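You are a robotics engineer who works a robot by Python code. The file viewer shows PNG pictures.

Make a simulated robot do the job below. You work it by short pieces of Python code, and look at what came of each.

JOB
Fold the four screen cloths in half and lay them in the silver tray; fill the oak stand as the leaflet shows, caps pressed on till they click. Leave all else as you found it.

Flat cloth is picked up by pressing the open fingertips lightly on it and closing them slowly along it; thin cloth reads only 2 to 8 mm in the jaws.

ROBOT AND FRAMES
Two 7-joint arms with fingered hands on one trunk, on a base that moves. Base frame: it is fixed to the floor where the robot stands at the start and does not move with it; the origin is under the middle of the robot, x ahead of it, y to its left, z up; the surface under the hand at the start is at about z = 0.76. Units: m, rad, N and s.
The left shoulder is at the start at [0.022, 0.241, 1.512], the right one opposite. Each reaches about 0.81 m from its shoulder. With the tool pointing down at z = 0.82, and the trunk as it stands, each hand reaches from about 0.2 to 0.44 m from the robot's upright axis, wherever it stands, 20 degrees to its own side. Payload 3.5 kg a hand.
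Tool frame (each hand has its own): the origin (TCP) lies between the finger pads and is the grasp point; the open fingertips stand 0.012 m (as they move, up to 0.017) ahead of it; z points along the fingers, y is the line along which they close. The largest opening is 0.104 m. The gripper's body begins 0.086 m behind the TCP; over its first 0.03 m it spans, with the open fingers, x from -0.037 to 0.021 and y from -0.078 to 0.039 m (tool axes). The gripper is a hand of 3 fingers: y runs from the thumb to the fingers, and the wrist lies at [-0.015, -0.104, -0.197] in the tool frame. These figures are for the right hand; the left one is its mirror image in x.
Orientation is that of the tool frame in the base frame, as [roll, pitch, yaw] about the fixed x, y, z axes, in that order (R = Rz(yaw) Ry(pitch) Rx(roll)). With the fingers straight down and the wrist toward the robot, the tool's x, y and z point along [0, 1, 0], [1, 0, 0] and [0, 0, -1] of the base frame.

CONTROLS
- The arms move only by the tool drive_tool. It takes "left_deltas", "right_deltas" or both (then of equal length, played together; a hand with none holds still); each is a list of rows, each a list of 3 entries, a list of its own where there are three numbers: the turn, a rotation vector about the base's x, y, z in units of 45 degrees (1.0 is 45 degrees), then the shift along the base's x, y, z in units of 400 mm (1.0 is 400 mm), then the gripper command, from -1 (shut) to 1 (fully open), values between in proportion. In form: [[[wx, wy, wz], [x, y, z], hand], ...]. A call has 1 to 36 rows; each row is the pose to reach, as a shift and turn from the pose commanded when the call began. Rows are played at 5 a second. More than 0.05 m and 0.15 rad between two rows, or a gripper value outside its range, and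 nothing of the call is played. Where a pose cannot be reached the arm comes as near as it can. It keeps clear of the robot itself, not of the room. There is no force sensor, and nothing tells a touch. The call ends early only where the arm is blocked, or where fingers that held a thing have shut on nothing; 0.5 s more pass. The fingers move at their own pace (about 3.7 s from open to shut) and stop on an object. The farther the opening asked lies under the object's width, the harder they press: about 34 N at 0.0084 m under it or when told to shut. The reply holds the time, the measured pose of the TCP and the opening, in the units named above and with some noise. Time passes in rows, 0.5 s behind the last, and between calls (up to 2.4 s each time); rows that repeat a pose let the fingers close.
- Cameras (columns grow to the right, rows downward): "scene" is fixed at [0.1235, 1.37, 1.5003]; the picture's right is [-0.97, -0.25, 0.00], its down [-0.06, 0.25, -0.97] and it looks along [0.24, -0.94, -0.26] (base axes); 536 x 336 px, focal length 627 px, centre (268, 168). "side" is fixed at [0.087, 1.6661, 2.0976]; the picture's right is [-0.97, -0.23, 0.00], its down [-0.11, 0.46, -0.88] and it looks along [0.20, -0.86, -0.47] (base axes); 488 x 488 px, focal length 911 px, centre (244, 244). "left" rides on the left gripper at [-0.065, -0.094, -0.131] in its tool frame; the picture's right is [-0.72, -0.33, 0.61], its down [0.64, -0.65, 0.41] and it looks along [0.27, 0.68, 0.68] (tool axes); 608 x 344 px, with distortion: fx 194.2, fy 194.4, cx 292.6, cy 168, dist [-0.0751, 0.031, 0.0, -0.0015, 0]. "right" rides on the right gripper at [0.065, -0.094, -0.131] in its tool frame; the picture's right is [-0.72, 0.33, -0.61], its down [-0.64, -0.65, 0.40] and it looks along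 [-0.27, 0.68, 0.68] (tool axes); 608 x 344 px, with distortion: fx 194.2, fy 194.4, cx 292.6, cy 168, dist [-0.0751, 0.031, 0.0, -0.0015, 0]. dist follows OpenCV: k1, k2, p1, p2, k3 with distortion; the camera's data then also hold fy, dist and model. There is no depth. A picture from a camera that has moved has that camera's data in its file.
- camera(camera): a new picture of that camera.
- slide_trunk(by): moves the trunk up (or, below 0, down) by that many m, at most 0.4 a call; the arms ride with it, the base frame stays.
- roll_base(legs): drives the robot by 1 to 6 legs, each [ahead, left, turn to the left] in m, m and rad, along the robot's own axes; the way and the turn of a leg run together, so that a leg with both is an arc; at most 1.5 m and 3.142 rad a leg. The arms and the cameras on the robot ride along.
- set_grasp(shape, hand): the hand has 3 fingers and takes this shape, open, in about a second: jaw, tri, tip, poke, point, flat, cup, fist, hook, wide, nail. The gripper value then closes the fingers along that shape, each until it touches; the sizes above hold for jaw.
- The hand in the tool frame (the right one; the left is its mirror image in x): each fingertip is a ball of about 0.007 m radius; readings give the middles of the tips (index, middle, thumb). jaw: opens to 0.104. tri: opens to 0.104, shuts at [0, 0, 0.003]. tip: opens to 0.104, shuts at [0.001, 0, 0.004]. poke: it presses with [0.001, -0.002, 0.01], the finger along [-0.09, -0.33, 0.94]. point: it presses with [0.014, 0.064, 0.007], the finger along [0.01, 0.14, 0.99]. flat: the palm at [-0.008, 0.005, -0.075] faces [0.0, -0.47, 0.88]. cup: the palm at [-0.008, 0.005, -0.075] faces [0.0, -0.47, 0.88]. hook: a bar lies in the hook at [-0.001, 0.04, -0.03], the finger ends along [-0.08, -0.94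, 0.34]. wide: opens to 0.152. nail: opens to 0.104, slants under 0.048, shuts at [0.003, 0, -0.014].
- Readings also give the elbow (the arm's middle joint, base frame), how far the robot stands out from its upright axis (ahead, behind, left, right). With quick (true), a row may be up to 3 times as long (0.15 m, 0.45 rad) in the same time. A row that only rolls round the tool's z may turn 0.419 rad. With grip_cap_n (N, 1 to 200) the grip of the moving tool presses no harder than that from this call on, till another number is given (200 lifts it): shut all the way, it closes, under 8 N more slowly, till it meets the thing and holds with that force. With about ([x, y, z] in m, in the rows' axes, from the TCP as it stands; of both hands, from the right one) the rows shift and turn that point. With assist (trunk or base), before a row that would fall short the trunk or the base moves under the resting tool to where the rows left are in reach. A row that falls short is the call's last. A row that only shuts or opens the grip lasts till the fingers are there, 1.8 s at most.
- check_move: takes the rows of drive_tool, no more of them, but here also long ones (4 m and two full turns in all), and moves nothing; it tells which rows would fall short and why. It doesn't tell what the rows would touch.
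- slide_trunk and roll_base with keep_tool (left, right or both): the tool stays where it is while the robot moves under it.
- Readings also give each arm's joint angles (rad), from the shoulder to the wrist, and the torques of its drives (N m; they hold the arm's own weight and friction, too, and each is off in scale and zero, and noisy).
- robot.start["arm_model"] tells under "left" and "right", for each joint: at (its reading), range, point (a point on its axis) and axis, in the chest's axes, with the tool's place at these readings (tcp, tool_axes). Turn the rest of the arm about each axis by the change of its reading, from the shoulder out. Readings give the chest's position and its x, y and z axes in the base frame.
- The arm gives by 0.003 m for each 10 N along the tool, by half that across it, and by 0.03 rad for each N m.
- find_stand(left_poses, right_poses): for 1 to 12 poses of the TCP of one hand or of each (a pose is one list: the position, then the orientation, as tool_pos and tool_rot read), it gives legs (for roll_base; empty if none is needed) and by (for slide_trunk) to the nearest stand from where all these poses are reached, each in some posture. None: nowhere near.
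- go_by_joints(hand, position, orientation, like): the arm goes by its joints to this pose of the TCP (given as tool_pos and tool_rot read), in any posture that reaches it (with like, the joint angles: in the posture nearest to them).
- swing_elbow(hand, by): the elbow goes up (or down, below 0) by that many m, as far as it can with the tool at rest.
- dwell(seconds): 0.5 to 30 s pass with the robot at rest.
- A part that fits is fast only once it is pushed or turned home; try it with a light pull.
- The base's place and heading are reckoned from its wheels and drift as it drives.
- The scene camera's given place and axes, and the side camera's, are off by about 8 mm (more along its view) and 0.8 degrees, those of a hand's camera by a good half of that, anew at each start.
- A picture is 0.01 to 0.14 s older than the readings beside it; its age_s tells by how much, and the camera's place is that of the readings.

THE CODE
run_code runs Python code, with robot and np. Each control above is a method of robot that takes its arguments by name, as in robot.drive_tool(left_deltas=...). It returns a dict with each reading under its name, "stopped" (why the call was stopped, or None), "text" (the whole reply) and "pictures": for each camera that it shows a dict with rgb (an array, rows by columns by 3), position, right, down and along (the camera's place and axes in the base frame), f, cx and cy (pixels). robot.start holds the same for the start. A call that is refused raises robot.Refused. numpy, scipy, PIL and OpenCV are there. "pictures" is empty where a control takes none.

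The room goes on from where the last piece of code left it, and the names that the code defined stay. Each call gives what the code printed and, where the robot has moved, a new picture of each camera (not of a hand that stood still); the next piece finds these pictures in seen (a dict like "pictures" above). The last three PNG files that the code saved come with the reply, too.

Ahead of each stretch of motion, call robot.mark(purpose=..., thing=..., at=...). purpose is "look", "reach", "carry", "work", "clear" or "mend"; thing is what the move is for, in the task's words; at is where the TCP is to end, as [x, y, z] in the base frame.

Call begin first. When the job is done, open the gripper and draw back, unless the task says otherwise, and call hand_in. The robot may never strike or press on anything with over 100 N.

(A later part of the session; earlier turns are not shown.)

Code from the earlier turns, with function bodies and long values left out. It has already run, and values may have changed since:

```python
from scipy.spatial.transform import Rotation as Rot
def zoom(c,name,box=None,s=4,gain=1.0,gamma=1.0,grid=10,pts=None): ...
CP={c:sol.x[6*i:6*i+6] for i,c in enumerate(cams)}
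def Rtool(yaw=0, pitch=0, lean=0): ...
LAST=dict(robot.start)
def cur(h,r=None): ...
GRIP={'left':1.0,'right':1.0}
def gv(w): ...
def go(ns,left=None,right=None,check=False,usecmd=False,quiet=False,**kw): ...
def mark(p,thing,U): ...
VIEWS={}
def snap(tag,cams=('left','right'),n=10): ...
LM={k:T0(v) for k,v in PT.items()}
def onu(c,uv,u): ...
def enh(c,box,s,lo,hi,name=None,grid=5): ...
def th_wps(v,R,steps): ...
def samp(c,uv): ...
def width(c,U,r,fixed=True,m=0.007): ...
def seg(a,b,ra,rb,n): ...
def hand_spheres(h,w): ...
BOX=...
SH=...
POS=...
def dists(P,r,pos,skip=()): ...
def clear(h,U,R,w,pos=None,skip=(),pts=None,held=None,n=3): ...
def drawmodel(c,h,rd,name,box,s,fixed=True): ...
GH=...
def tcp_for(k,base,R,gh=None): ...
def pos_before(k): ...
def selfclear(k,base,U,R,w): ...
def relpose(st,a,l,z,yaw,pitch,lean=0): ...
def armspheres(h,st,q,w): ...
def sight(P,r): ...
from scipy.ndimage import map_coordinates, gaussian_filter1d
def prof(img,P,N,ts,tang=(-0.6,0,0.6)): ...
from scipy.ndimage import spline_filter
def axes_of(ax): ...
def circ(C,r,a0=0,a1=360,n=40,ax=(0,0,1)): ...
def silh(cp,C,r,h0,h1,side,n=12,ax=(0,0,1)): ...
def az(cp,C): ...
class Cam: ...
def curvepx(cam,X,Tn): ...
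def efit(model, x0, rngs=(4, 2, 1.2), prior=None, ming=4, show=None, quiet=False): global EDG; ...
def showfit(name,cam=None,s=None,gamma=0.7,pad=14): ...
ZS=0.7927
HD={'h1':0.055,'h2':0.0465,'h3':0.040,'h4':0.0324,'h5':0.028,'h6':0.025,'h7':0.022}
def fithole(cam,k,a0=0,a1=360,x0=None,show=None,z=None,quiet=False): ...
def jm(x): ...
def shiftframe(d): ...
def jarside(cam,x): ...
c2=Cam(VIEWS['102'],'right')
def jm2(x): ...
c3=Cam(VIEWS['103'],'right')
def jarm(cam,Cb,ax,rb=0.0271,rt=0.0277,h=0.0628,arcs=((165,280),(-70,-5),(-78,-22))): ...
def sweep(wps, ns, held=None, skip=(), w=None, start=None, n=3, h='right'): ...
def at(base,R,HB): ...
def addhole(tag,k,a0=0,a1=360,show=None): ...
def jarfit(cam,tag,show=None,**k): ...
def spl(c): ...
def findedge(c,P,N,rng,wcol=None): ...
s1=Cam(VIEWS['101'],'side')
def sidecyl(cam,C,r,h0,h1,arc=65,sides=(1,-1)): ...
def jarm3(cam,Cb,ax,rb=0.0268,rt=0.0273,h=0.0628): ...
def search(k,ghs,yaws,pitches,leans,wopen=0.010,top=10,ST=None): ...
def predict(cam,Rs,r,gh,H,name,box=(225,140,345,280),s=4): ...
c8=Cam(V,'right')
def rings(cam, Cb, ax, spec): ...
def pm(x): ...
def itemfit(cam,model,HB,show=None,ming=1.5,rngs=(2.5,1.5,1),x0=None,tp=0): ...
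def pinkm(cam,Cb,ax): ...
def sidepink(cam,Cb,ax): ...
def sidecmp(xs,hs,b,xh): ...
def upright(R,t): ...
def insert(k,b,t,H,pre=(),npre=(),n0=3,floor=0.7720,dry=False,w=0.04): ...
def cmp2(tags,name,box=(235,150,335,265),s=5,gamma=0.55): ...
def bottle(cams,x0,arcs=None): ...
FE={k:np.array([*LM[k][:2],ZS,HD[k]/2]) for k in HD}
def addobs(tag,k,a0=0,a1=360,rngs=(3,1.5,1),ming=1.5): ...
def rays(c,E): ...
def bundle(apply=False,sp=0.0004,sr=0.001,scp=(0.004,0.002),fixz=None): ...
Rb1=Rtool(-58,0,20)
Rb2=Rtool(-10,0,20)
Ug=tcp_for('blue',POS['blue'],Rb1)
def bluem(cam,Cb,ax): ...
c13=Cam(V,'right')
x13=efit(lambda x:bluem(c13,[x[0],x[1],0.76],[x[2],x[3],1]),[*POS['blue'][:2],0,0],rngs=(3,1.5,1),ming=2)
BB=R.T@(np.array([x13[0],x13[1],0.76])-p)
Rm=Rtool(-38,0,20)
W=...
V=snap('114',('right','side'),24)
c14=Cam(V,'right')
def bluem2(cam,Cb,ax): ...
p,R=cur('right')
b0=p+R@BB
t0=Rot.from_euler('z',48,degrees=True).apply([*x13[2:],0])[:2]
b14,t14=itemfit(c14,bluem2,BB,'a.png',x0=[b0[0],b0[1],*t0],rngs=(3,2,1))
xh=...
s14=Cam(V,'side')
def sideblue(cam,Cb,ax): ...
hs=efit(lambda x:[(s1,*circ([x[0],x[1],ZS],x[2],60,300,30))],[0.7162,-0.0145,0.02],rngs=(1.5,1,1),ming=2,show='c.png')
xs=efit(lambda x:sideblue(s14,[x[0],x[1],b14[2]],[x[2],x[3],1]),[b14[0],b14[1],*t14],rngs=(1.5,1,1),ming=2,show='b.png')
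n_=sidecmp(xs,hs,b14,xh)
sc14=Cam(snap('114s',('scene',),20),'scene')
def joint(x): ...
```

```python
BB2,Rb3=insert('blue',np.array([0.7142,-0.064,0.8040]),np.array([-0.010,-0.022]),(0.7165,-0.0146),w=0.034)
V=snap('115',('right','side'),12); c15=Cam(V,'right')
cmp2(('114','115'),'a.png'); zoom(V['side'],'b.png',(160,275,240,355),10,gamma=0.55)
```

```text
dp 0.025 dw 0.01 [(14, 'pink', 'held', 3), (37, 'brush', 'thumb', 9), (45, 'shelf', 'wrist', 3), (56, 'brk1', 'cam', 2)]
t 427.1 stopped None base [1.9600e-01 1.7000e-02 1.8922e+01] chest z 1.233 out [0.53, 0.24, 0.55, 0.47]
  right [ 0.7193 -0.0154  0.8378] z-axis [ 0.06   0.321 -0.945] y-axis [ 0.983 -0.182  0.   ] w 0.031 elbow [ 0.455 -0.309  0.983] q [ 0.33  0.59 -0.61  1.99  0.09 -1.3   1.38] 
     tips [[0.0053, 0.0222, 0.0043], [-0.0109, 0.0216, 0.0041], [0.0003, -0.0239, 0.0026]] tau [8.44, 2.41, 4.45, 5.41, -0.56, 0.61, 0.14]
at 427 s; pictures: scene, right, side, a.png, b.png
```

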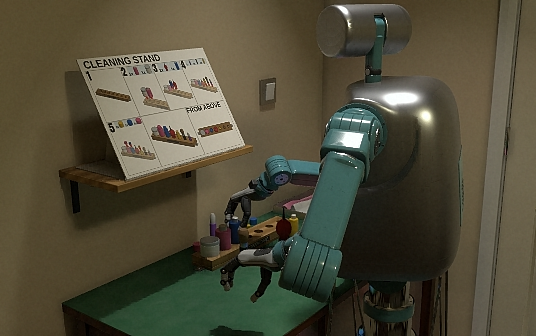

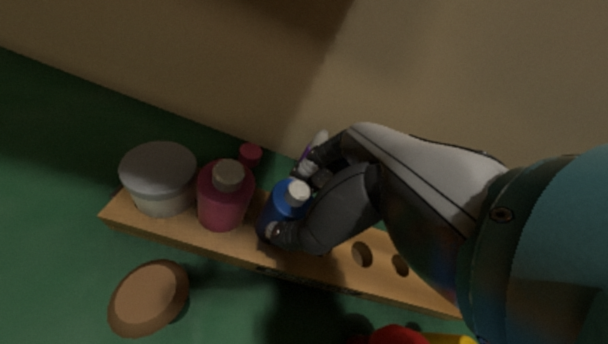

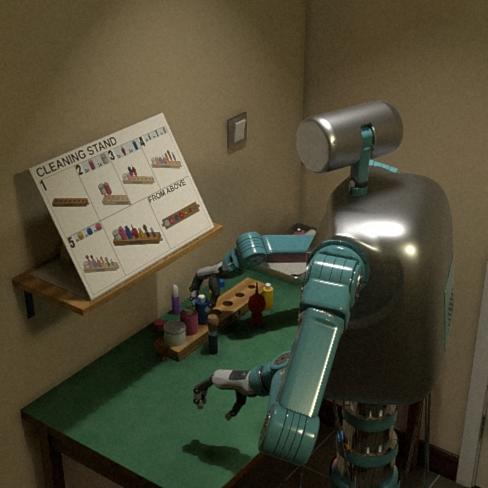

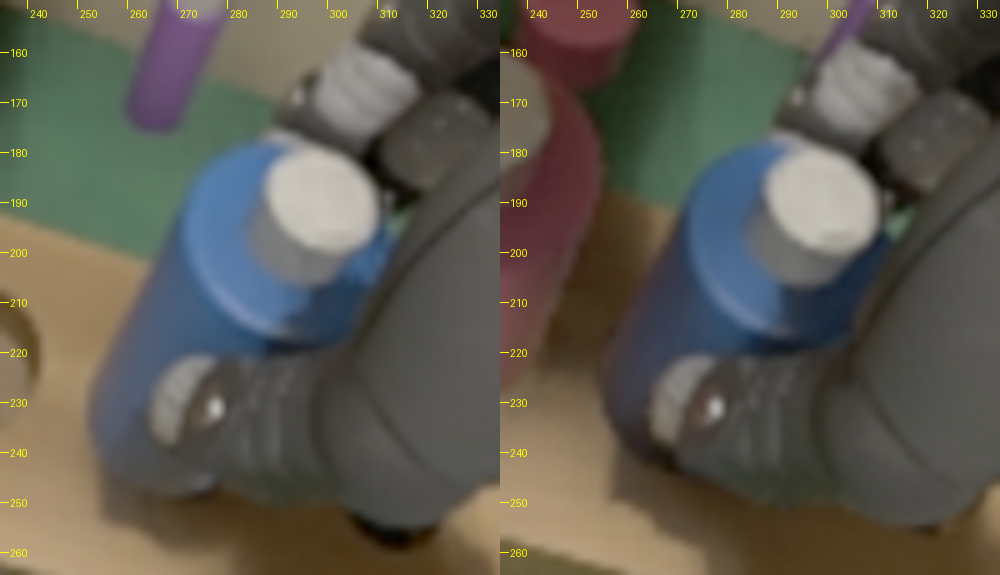

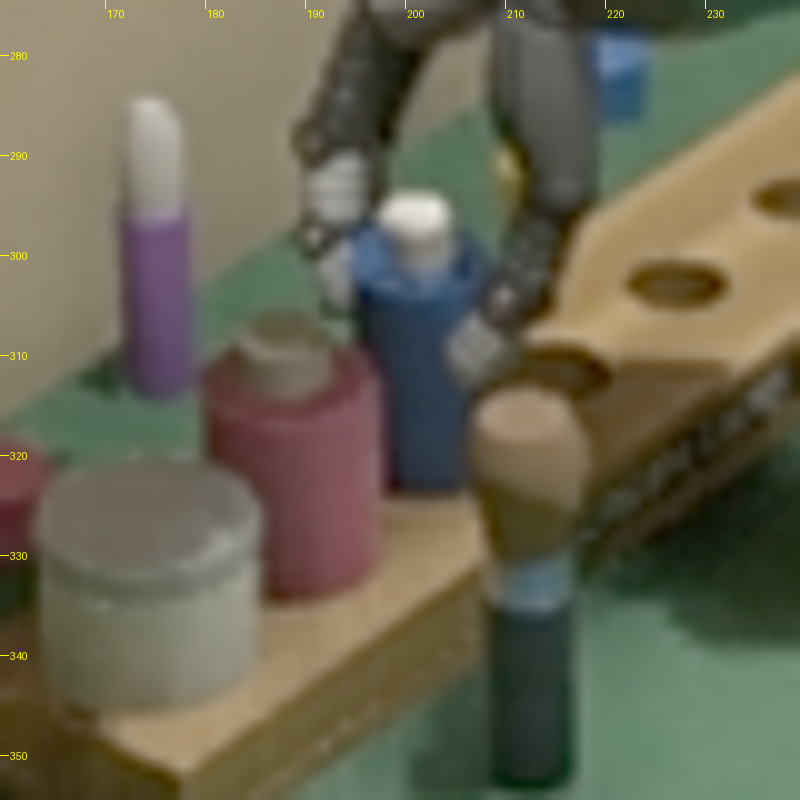

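```python
POS['blue']=np.array([0.7166,-0.0147,0.7717])
def ellipsil(cam,C,a,c,ax,a0,a1,n=16):
    # outline of a spheroid (radius a, half height c); angle 0 = right in the picture sense, 90 = up
    e1,e2,ax=axes_of(ax); M=np.stack([e1*a,e2*a,ax*c],1); q=np.linalg.solve(M,cam.pos()-C); D=np.linalg.norm(q); nq=q/D
    r_=np.cross([0,0,1.],nq); r_/=np.linalg.norm(r_); u_=np.cross(nq,r_); t=np.radians(np.linspace(a0,a1,n)); rho=np.sqrt(1-1/D**2)
    X=nq/D+rho*(np.outer(np.cos(t),r_)+np.outer(np.sin(t),u_)); Tn=-np.outer(np.sin(t),r_)+np.outer(np.cos(t),u_)
    Tn=Tn@M.T; return cam,C+X@M.T,Tn/np.linalg.norm(Tn,axis=1)[:,None]
sc1=Cam(VIEWS['101'],'scene')
def bm(x):
    u,v,rf,a,c,hb=x; Cb=np.array([u,v,0.76]); Cm=Cb+[0,0,hb]; Z=(0,0,1)
    return ([ellipsil(s1,Cm,a,c,Z,100,230),ellipsil(s1,Cm,a,c,Z,-50,80)]+rings(s1,Cb,Z,[('c',0.001,rf,-65,65),('s',rf,0.003,0.018,-1),('s',rf,0.003,0.018,1)])
      +[ellipsil(c2,Cm,a,c,Z,-50,70),ellipsil(c3,Cm,a,c,Z,-50,70),ellipsil(c8,Cm,a,c,Z,80,200)]+rings(c2,Cb,Z,[('c',0.001,rf,-40,65)])+rings(c3,Cb,Z,[('c',0.001,rf,-40,65)]))
xw=efit(bm,[0.627,-0.137,0.0153,0.0235,0.026,0.058],rngs=(3,1.5,1),ming=2); showfit('a.png',s1,pad=20); showfit('b.png',c2,pad=30); showfit('c.png',c8,pad=30)
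```

```text
fit [ 0.6262 -0.1368  0.015   0.0247  0.0266  0.059 ] | n,mean,sd [(15, 0.13, 0.41), (16, -0.05, 0.11), (16, -0.22, 0.1), (10, -0.14, 0.26), (10, 0.2, 0.11), (12, 0.2, 0.54), (10, -0.11, 0.66), (11, -0.22, 0.45), (13, 0.12, 0.34), (13, -0.16, 0.55)]
at 427 s; pictures: a.png, b.png, c.png
```

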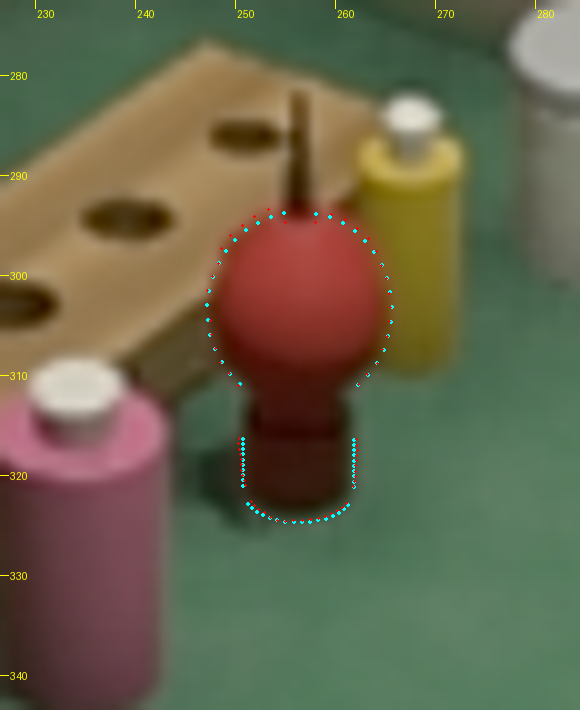

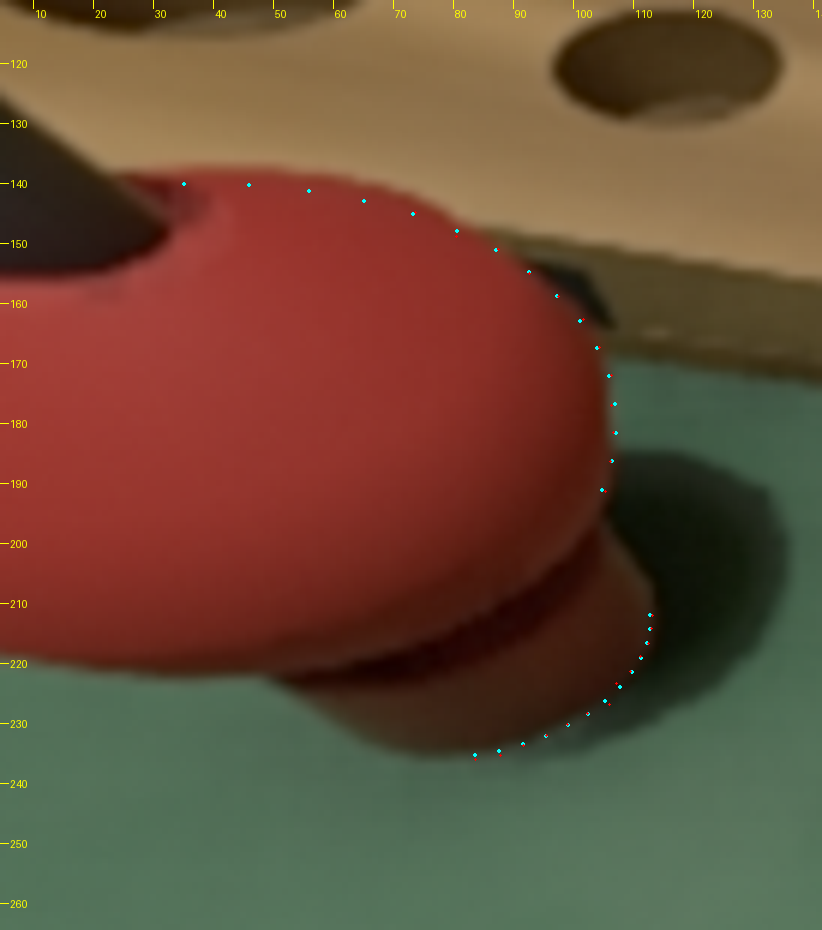

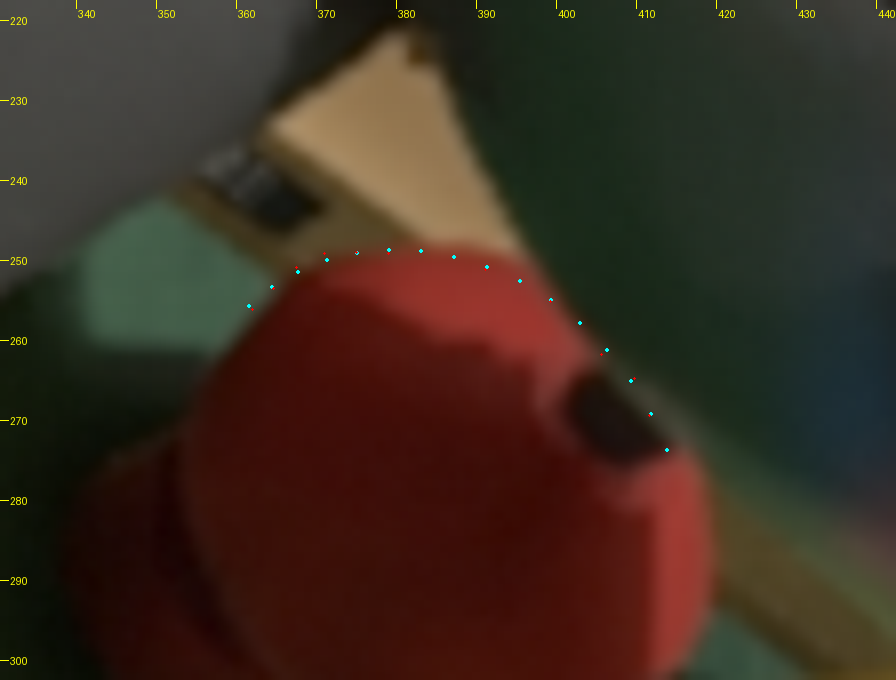

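```python
POS['blow'][:2]=(0.6268,-0.1368); GH['blow']=0.060; SH['blow']=[(0,0.036,0.0155),(0.036,0.046,0.021),(0.046,0.074,0.0245),(0.074,0.082,0.021),(0.082,0.087,0.014),(0.087,0.126,0.004)]
Rw=Rtool(-8,0,14); Ug=tcp_for('blow',POS['blow'],Rw)
print(Ug,clear('right',Ug,Rw,0.068,skip=('blow',),n=3))
A,lab=hand_spheres('right',0.042); P=A[:,:3]@Rw.T+Ug; SH['noz']=[(0.087,0.126,0.004)]; d=dists(P,A[:,3],{'noz':POS['blow']},skip=tuple(BOX))['noz']; print('nozzle',d.min(),lab[d.argmin()])
GRIP['right']=gv(0.054)
Wp=[((0.7140,-0.047,0.866),Rtool(-10,0,18),0.056),((0.668,-0.078,0.884),Rtool(-9,0,16),0.064),((0.631,-0.118,0.872),Rw,0.068),(Ug+[0,0,0.012],Rw,0.068)]
sweep(Wp,[2,3,3,3],n=8)
GRIP['right']=-1.0
```

```text
[ 0.62695224 -0.13571678  0.82387988] [(19, 'stand', 'tip'), (42, 'yel', 'finger'), (50, 'table', 'tip')]
nozzle 0.011371731586486737 palm
dp 0.025 dw 0.02 [(8, 'blue', 'tip', 1), (10, 'blow', 'tip', 10), (31, 'stand', 'tip', 11), (41, 'pink', 'tip', 1), (44, 'yel', 'finger', 11), (47, 'shelf', 'cam', 3), (48, 'brush', 'thumb', 1), (57, 'pen', 'finger', 1)]
at 427 s; pictures: none, as the robot has not moved
```

```python
Rw=Rtool(-8,0,16); Ug=tcp_for('blow',POS['blow'],Rw)
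Wp=[((0.7140,-0.047,0.866),Rtool(-10,0,18),0.056),((0.668,-0.078,0.884),Rtool(-9,0,17),0.064),((0.631,-0.118,0.872),Rw,0.068),(Ug+[0,0,0.012],Rw,0.068)]
p,R=cur('right')
mark('clear','blue bottle',Wp[0][0])
r=go([1],right=[(p,R,0.054)],quiet=True)
mark('reach','red blower',Ug)
r=go([2,3,3,3],right=Wp)
V=snap('116',('right','side'),12); c16=Cam(V,'right')
Cb=POS['blow']
zoom(V['right'],'a.png',(235,150,345,275),8,gamma=0.6,pts=c16.pj(np.vstack([ellipsil(c16,Cb+[0,0,0.060],0.0243,0.027,(0,0,1),0,350,36)[1],circ(Cb,0.015,n=24)[0],[Cb+[0,0,0.125]],circ(Cb+[0,0,0.087],0.004,n=8)[0]])))
```

```text
t 431.1 stopped None base [1.9600e-01 1.7000e-02 1.8922e+01] chest z 1.2331 out [0.42, 0.24, 0.55, 0.57]
  right [ 0.6264 -0.1362  0.8357] z-axis [ 0.033  0.273 -0.961] y-axis [ 0.99  -0.139 -0.005] w 0.0685 elbow [ 0.385 -0.435  1.061] q [-0.2   1.01 -0.37  2.34  0.09 -1.13  1.54] 
     tips [[0.0066, 0.0405, 0.004], [-0.0112, 0.0411, 0.0035], [-0.0002, -0.041, 0.0023]] tau [2.98, 6.15, 4.7, 4.33, -0.5, 0.42, 0.08]
at 431 s; pictures: scene, right, side, a.png
```

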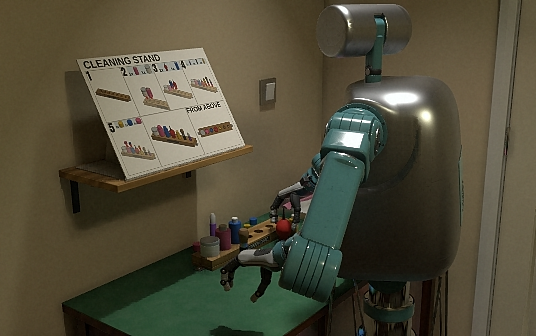

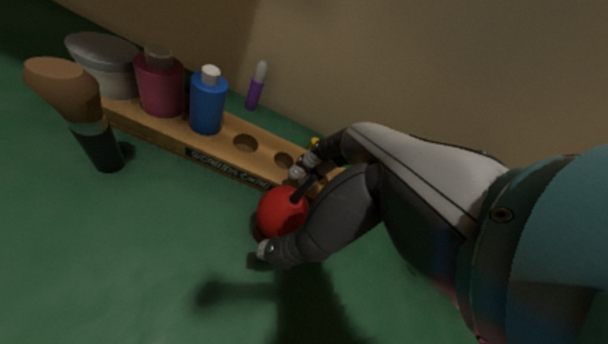

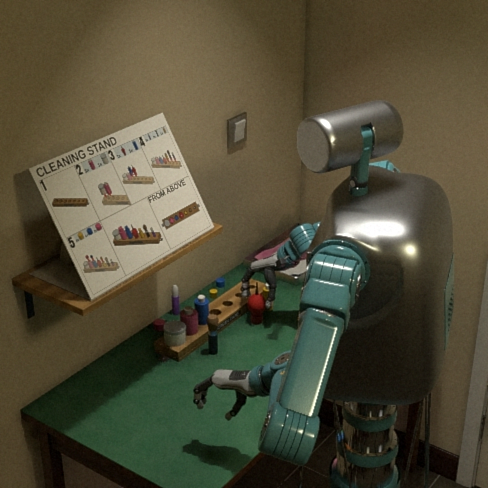

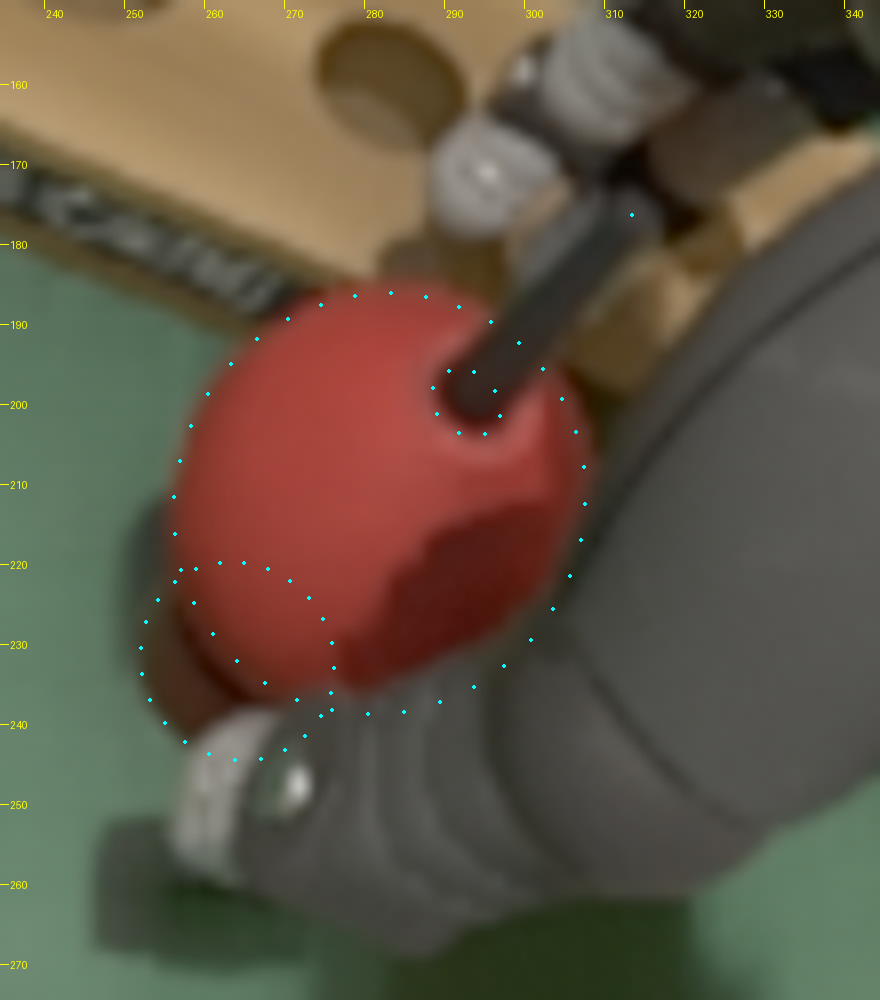

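```python
def bm(x):
    u,v,rf,a,c,hb=x; Cb=np.array([u,v,0.76]); Cm=Cb+[0,0,hb]; Z=(0,0,1)
    return ([ellipsil(s1,Cm,a,c,Z,115,225),ellipsil(s1,Cm,a,c,Z,-45,65)]+rings(s1,Cb,Z,[('c',0.001,rf,-65,65),('s',rf,0.003,0.018,-1),('s',rf,0.003,0.018,1)])
      +[ellipsil(c16,Cm,a,c,Z,105,235,24),ellipsil(c2,Cm,a,c,Z,-30,70),ellipsil(c8,Cm,a,c,Z,100,230)]+rings(c2,Cb,Z,[('c',0.001,rf,-40,65)])+rings(c16,Cb,Z,[('c',0.001,rf,-80,-5)]))
xw=efit(bm,[0.6265,-0.1368,0.015,0.0245,0.031,0.058],rngs=(3,1.5,1),ming=2); showfit('a.png',c16,pad=20); showfit('b.png',s1,pad=20)
```

```text
fit [ 0.6262 -0.1368  0.0152  0.0249  0.0281  0.061 ] | n,mean,sd [(15, -0.13, 0.17), (16, -0.23, 0.32), (16, -0.26, 0.11), (10, -0.06, 0.25), (10, 0.15, 0.11), (20, -0.09, 0.49), (11, 0.24, 0.3), (10, 0.04, 0.54), (13, -0.13, 0.34), (7, 0.5, 0.33)]
at 431 s; pictures: a.png, b.png
```

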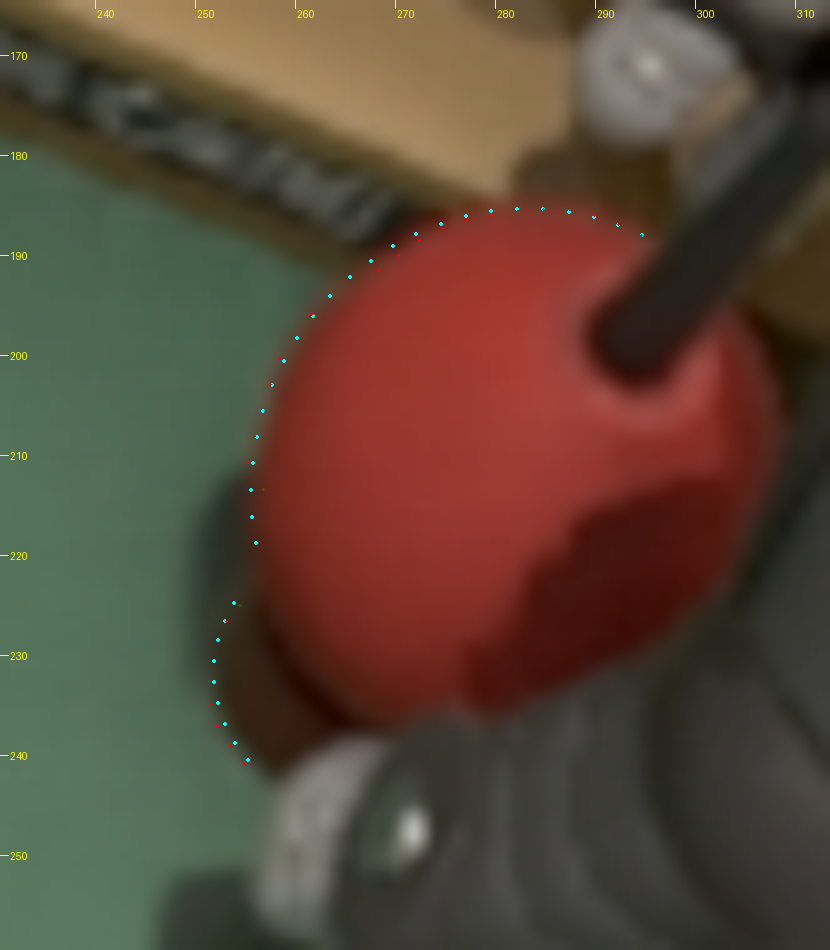

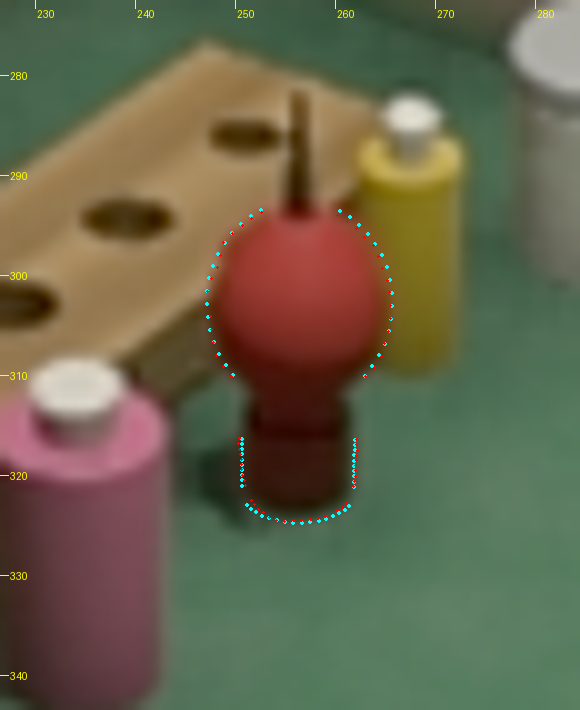

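```python
POS['blow'][:2]=(0.6264,-0.1367); GH['blow']=0.0605; Ug=tcp_for('blow',POS['blow'],Rw)
r=go([2,1],right=[(Ug,Rw,0.060),(Ug,Rw,0.0)],grip_cap_n=10)
V=snap('117',('right','side'),12); c17=Cam(V,'right')
def blowm(cam,Cb,ax):
    ax=np.array(ax,float)/np.linalg.norm(ax); Cb=np.array(Cb,float)
    return [ellipsil(cam,Cb+0.061*ax,0.0247,0.028,ax,110,225,20)]+rings(cam,Cb,ax,[('c',0.001,0.0155,-75,0),('c',0.0885,0.0036,-80,80),('s',0.0026,0.092,0.108,1),('s',0.0026,0.092,0.108,-1)])
x16=efit(lambda x:blowm(c16,[x[0],x[1],0.76],[x[2],x[3],1]),[*POS['blow'][:2],0,0],rngs=(2,1.5,1),ming=2,show='b.png')
x17=efit(lambda x:blowm(c17,[x[0],x[1],0.76],[x[2],x[3],1]),[*POS['blow'][:2],0,0],rngs=(2.5,1.5,1),ming=2,show='a.png')
```

```text
t 433.3 stopped None base [1.9600e-01 1.7000e-02 1.8922e+01] chest z 1.2331 out [0.41, 0.24, 0.55, 0.56]
  right [ 0.6268 -0.1349  0.8248] z-axis [ 0.038  0.268 -0.963] y-axis [ 0.99 -0.14  0.  ] w 0.0415 elbow [ 0.381 -0.43   1.053] q [-0.2   0.98 -0.39  2.31  0.06 -1.12  1.53] 
     tips [[0.0056, 0.0276, 0.004], [-0.0109, 0.0285, 0.0042], [0.0003, -0.0299, 0.0026]] tau [3.11, 5.77, 4.12, 4.44, -0.39, 0.27, 0.02]
fit [ 0.6261 -0.1367 -0.0088  0.0044] | n,mean,sd [(15, 0.18, 0.48), (7, 0.06, 0.17), (20, 0.1, 0.32), (4, 0.16, 0.18), (2, -0.89, 0.28)]
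fit [ 0.6244 -0.1376 -0.0159  0.0179] | n,mean,sd [(14, 0.06, 0.68), (6, 0.05, 0.33), (12, 0.11, 0.27), (8, -0.01, 0.57)]
at 433 s; pictures: scene, right, side, b.png, a.png
```

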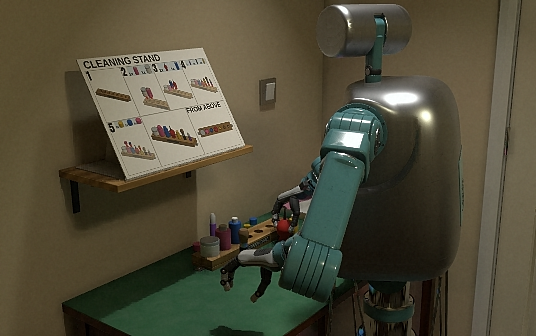

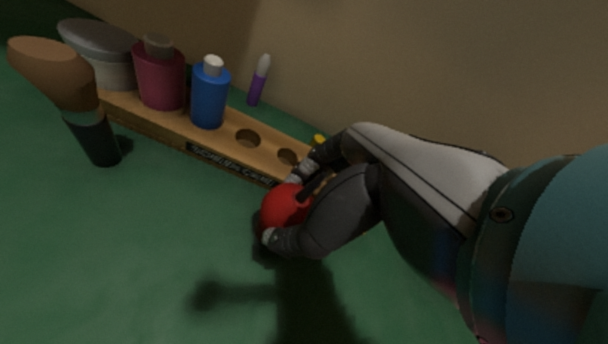

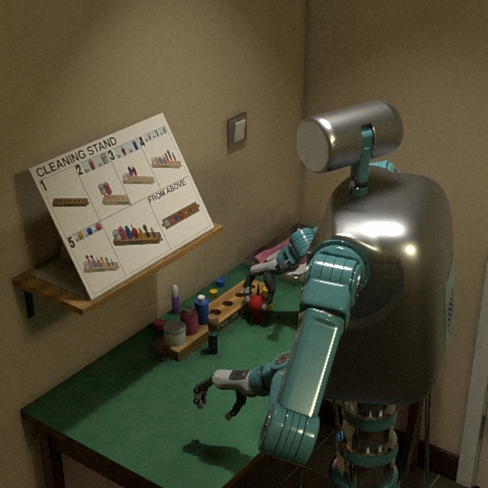

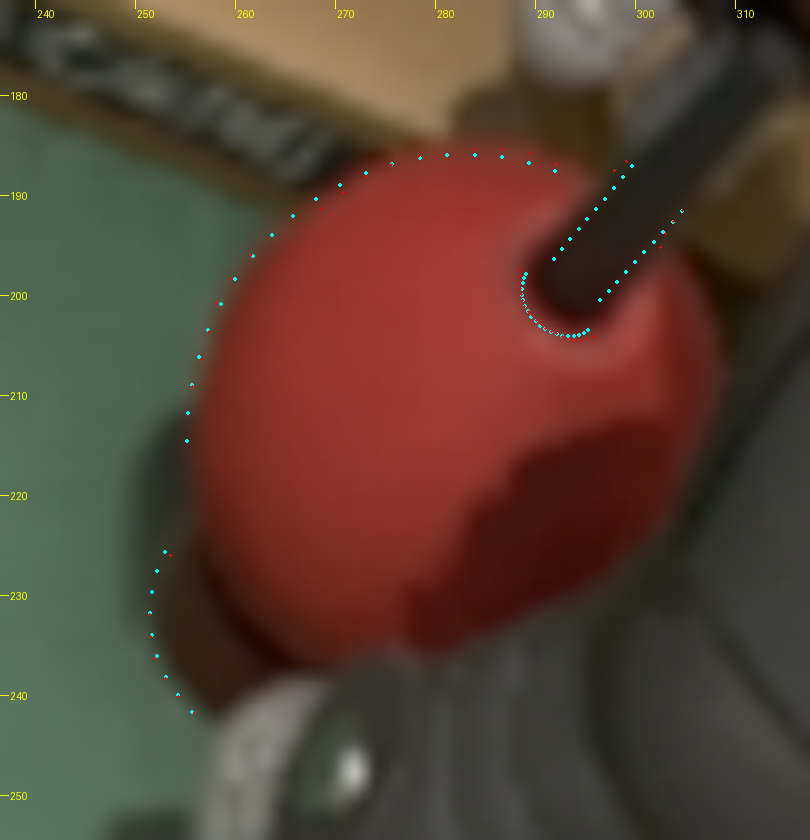

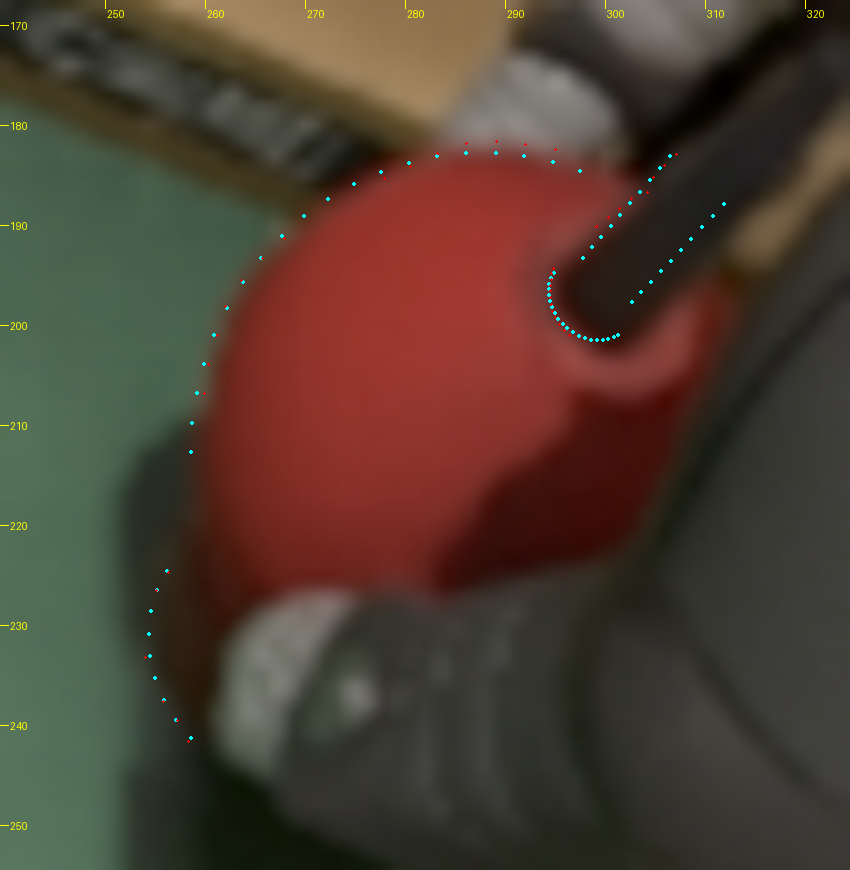

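```python
p,R=cur('right'); WB=R.T@(np.array([0.6255,-0.137,0.76])-p)
W=[(at((0.631,-0.136,0.793),Rw,WB),Rw,0),(at((0.670,-0.130,0.805),Rw,WB),Rw,0),(at((0.714,-0.113,0.802),Rw,WB),Rw,0)]
sweep(W,[3,2,3],('blow',WB),skip=('table',),w=0.042,n=5)
mark('carry','red blower to hole 4 of the oak stand',at((0.717,-0.071,0.772),Rw,WB))
r=go([3,2,3],right=W,usecmd=True)
V=snap('118',('right','side','scene'),24); c18=Cam(V,'right'); s18=Cam(V,'side'); sc18=Cam(V,'scene')
xh=efit(lambda x:[(c18,*circ([x[0],x[1],ZS],x[2],0,360,60))],[*LM['h4'][:2],0.0172],rngs=(3,1.5,1),ming=1.2)
b18,t18=itemfit(c18,blowm,WB,'a.png',rngs=(3,2,1))
zoom(V['side'],'b.png',(205,245,255,320),12,gamma=0.55)
zoom(V['scene'],'c.png',(235,175,285,245),12,gamma=0.55)
```

```text
dp 0.024 dw 0.00 [(9, 'stand', 'held', 8), (39, 'yel', 'held', 1), (55, 'blue', 'held', 8), (80, 'shelf', 'cam', 8), (84, 'capY', 'held', 8)]
t 435.4 stopped None base [1.9600e-01 1.7000e-02 1.8922e+01] chest z 1.2337 out [0.5, 0.24, 0.55, 0.55]
  right [ 0.7156 -0.1102  0.8674] z-axis [ 0.038  0.266 -0.963] y-axis [ 0.99  -0.139  0.   ] w 0.0412 elbow [ 0.444 -0.393  1.038] q [ 0.2   0.9  -0.44  2.14  0.32 -1.24  1.33] 
     tips [[0.0065, 0.0263, 0.005], [-0.0114, 0.0266, 0.0035], [-0.0001, -0.0314, 0.0029]] tau [6.59, 5.94, 5.76, 4.36, -0.55, 0.58, 0.14]
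fit [ 0.7162 -0.0705  0.0172] | n,mean,sd [(60, 0.0, 0.18)]
fit [ 0.714  -0.1127 -0.0397  0.017 ] | n,mean,sd [(15, 0.01, 0.73), (5, 0.16, 0.47), (19, 0.07, 0.32), (2, -0.37, 0.2), (5, 0.01, 0.99)]
  bottom-expected mm [-0.32 -0.22] tilt deg [-2.3  1. ] z 0.8026
at 435 s; pictures: scene, right, side, a.png, b.png, c.png
```

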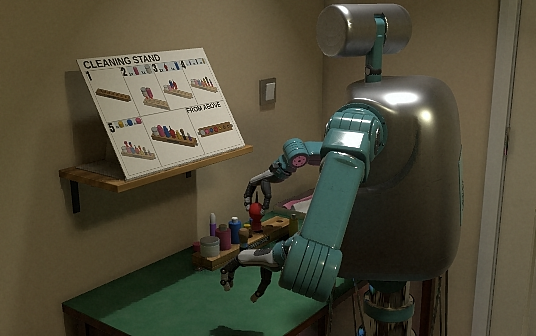

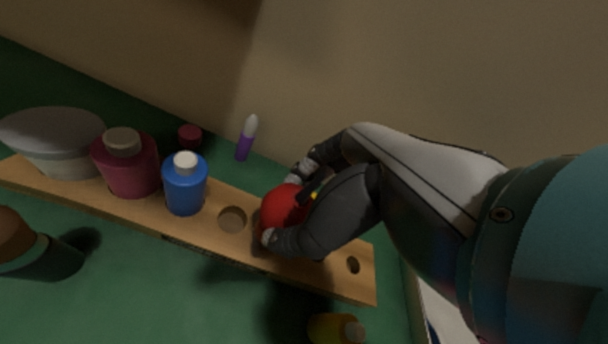

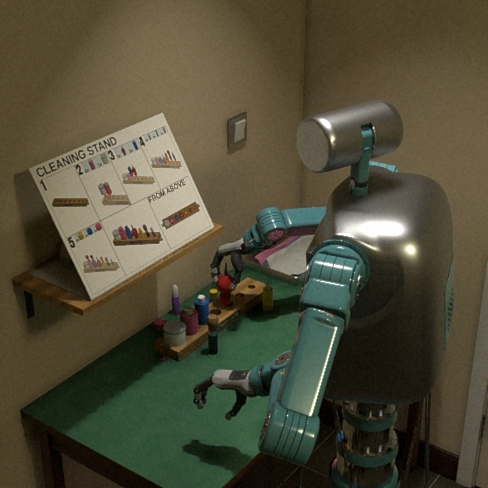

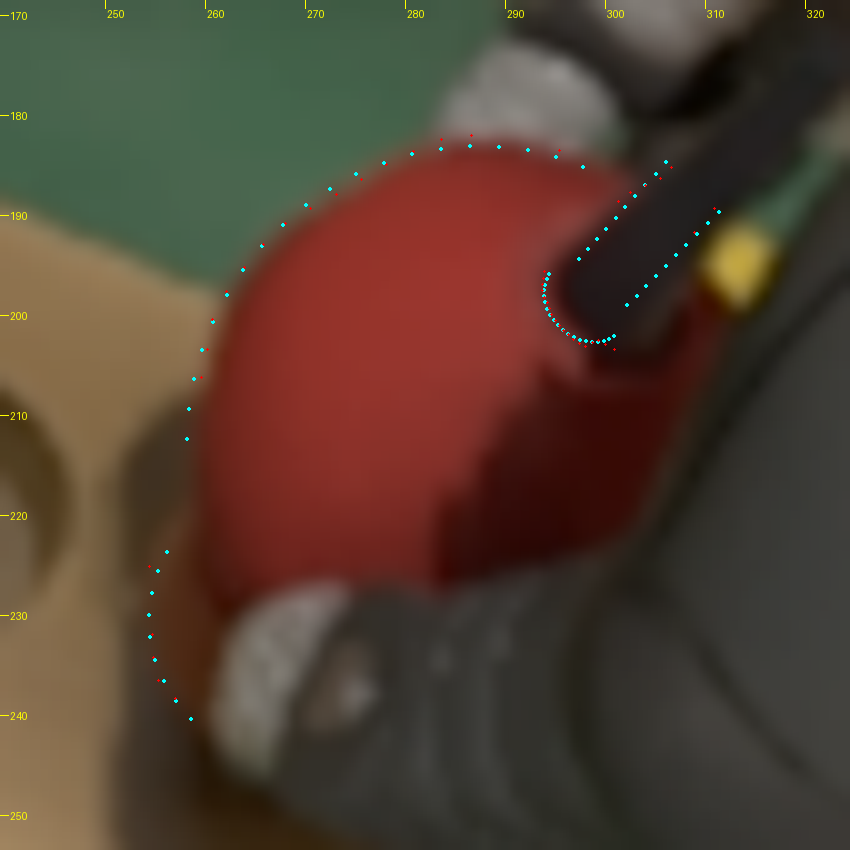

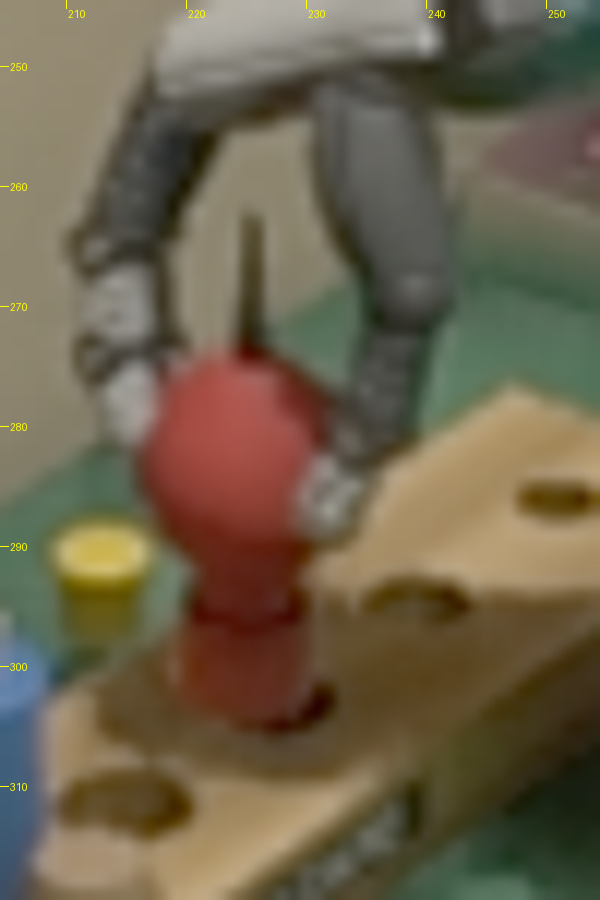

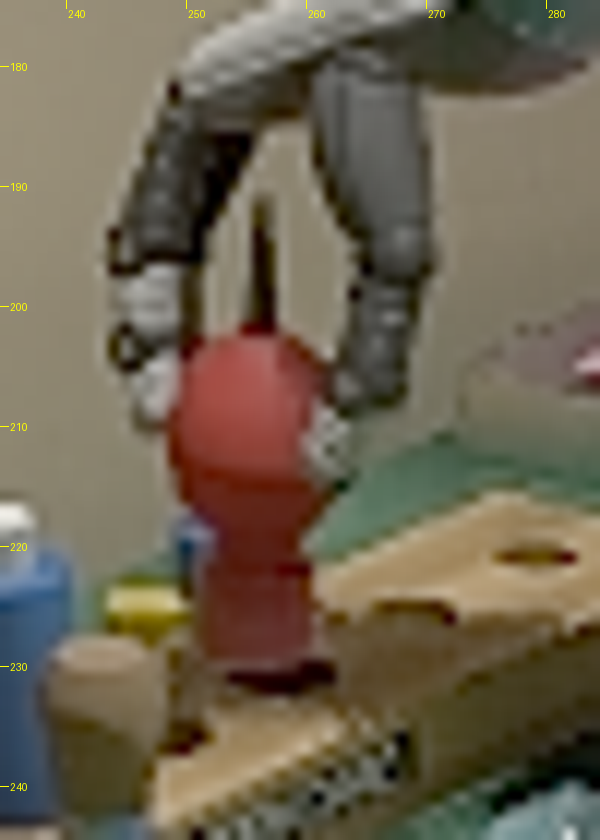

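```python
FEAT=[None]
_findedge0=findedge
def findedge(c,P,N,rng,wcol=None):
    if FEAT[0] is None: return _findedge0(c,P,N,rng)
    nm,fn=FEAT[0]
    if nm not in c: c[nm]=np.repeat(spline_filter(fn(c['f32'].astype(float)),3)[...,None],3,-1)
    ts=np.arange(-rng-1.5,rng+1.51,0.25); pr=prof(c[nm],P,N,ts)[...,0]
    m=np.abs(gaussian_filter1d(pr,1.6,axis=1,order=1)*4)
    mm=m.copy(); pk=np.zeros_like(m,bool); pk[:,1:-1]=(m[:,1:-1]>=m[:,:-2])&(m[:,1:-1]>=m[:,2:]); mm[~pk]=0; mm[:,np.abs(ts)>rng]=0
    i=np.clip(mm.argmax(1),1,len(ts)-2); j=np.arange(len(P)); a,b_,c_=m[j,i-1],m[j,i],m[j,i+1]
    return ts[i]+0.25*np.clip(0.5*(a-c_)/(a-2*b_+c_-1e-9),-1,1),mm[j,i]
RED=('red',lambda I:I[...,0]-1.35*I[...,1])
def showfeat(c,F,name,box,s,pts=None):
    A=F[1](c['f32'].astype(float)); sub=A[box[1]:box[3],box[0]:box[2]]; lo,hi=np.percentile(sub,[2,90]); A=np.clip((A-lo)/(hi-lo),0,1)*255
    zoom({'f32':np.repeat(A[...,None],3,-1)},name,box,s,pts=pts)
FEAT[0]=RED
def blowh(cam,Cb,ax,a=0.0243,rf=0.0155):
    ax=np.array(ax,float)/np.linalg.norm(ax); Cb=np.array(Cb,float)
    return [ellipsil(cam,Cb+0.061*ax,a,0.028,ax,110,228,20)]+rings(cam,Cb,ax,[('c',0.001,rf,-78,-2),('c',0.0885,0.0036,-80,30)])
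def blows(cam,Cb,ax,a=0.0243,rf=0.0155):
    ax=np.array(ax,float)/np.linalg.norm(ax); Cb=np.array(Cb,float)
    return [ellipsil(cam,Cb+0.061*ax,a,0.028,ax,185,230,8),ellipsil(cam,Cb+0.061*ax,a,0.028,ax,50,130,10)]+rings(cam,Cb,ax,[('c',0.001,rf,-60,60),('s',rf,0.003,0.02,1),('s',rf,0.003,0.02,-1)])
x=efit(lambda x:blowh(c16,[x[0],x[1],0.76],[0,0,1],x[2],x[3])+blows(s1,[x[0],x[1],0.76],[0,0,1],x[2],x[3]),[0.6264,-0.1367,0.0243,0.0155],rngs=(2,1.5,1),ming=1)
aa,rf=x[2:]
xa=efit(lambda x:blowh(c18,[x[0],x[1],0.8026],[x[2],x[3],1],aa,rf),[0.714,-0.1127,-0.02,0.01],rngs=(2,1.5,1),ming=1)
xj=efit(lambda x:blowh(c18,x[:3],[x[3],x[4],1],aa,rf)+blows(s18,x[:3],[x[3],x[4],1],aa,rf)+blows(sc18,x[:3],[x[3],x[4],1],aa,rf),[0.714,-0.1127,0.8026,-0.02,0.01],rngs=(2,1.5,1),ming=1)
showfeat(c18.raw,RED,'a.png',(240,170,320,255),9,pts=np.vstack([p for c,e,p in EDG if c is c18])); showfit('b.png',s18); showfit('c.png',sc18)
FEAT[0]=None
```

```text
fit [ 0.6265 -0.1365  0.0243  0.0147] | n,mean,sd [(20, 0.09, 0.34), (8, 0.31, 0.15), (13, 0.03, 0.06), (8, -0.29, 0.23), (10, -0.33, 0.2), (15, -0.49, 0.11), (10, 0.02, 0.07), (10, -0.07, 0.19)]
fit [ 7.136e-01 -1.119e-01 -2.840e-02  4.000e-04] | n,mean,sd [(20, 0.07, 0.69), (9, 0.05, 0.44), (13, 0.13, 0.14)]
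fit [ 0.7141 -0.1117  0.8035 -0.0415 -0.    ] | n,mean,sd [(20, -0.05, 0.61), (9, 0.43, 0.49), (13, 0.1, 0.15), (8, -0.11, 0.27), (10, -0.62, 0.23), (15, -0.34, 0.75), (10, -0.11, 0.11), (10, 0.04, 0.26), (8, 0.19, 0.22), (10, -0.21, 0.29), (15, -0.59, 0.18), (10, -0.11, 0.08), (9, -0.09, 0.44)]
at 435 s; pictures: a.png, b.png, c.png
```

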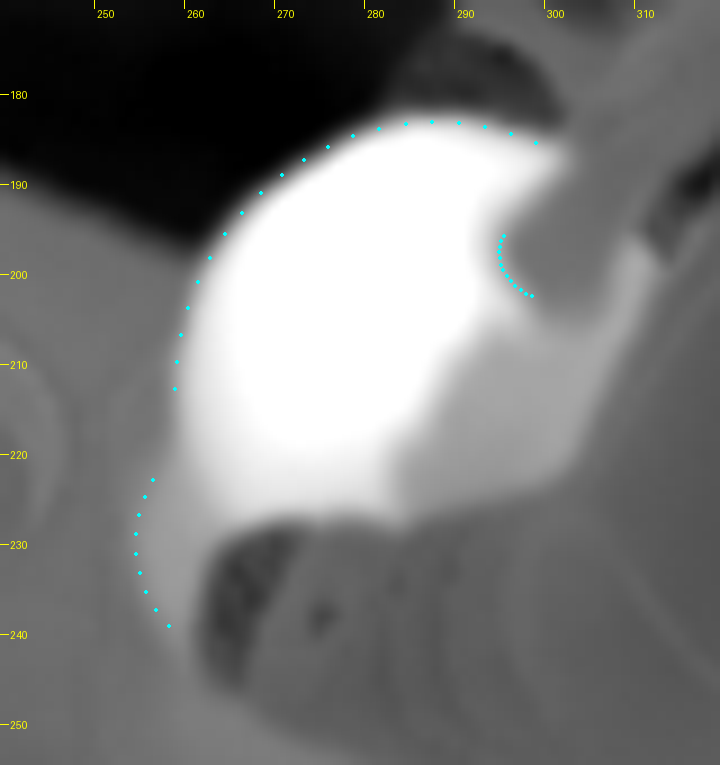

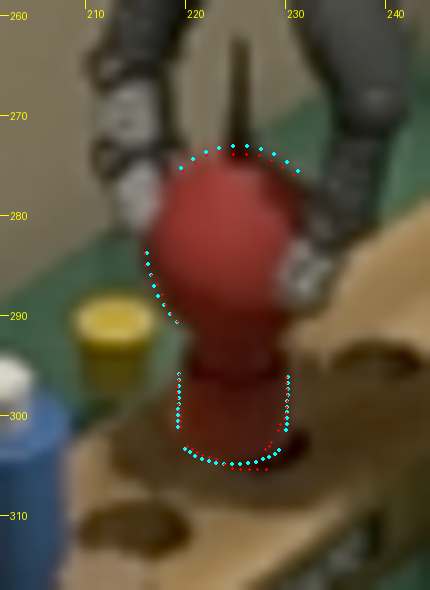

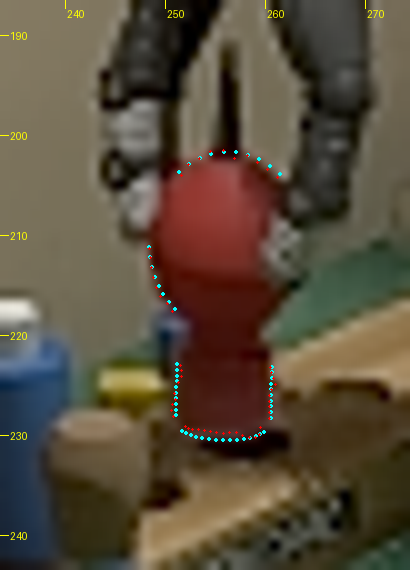

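```python
WB2,Rw2=insert('blow',np.array([0.7139,-0.1120,0.8030]),np.array([-0.034,0.003]),(0.7163,-0.0706),w=0.042)
V=snap('119',('right','side'),12); c19=Cam(V,'right')
cmp2(('118','119'),'a.png'); zoom(V['side'],'b.png',(175,265,255,345),10,gamma=0.55)
```

```text
dp 0.020 dw 0.02 [(12, 'blue', 'held', 3), (56, 'shelf', 'cam', 3), (60, 'pen', 'finger', 8), (64, 'brk1', 'cam', 3)]
t 437.6 stopped None base [1.9600e-01 1.7000e-02 1.8922e+01] chest z 1.2337 out [0.52, 0.24, 0.55, 0.51]
  right [ 0.7207 -0.0695  0.8354] z-axis [ 0.006  0.271 -0.963] y-axis [ 0.99  -0.139 -0.033] w 0.0412 elbow [ 0.453 -0.35   1.007] q [ 0.28  0.74 -0.54  2.01  0.24 -1.26  1.3 ] 
     tips [[0.0065, 0.0263, 0.005], [-0.0114, 0.0266, 0.0035], [-0.0001, -0.0314, 0.0029]] tau [7.51, 4.12, 4.99, 4.72, -0.5, 0.56, 0.08]
at 438 s; pictures: scene, right, side, a.png, b.png
```

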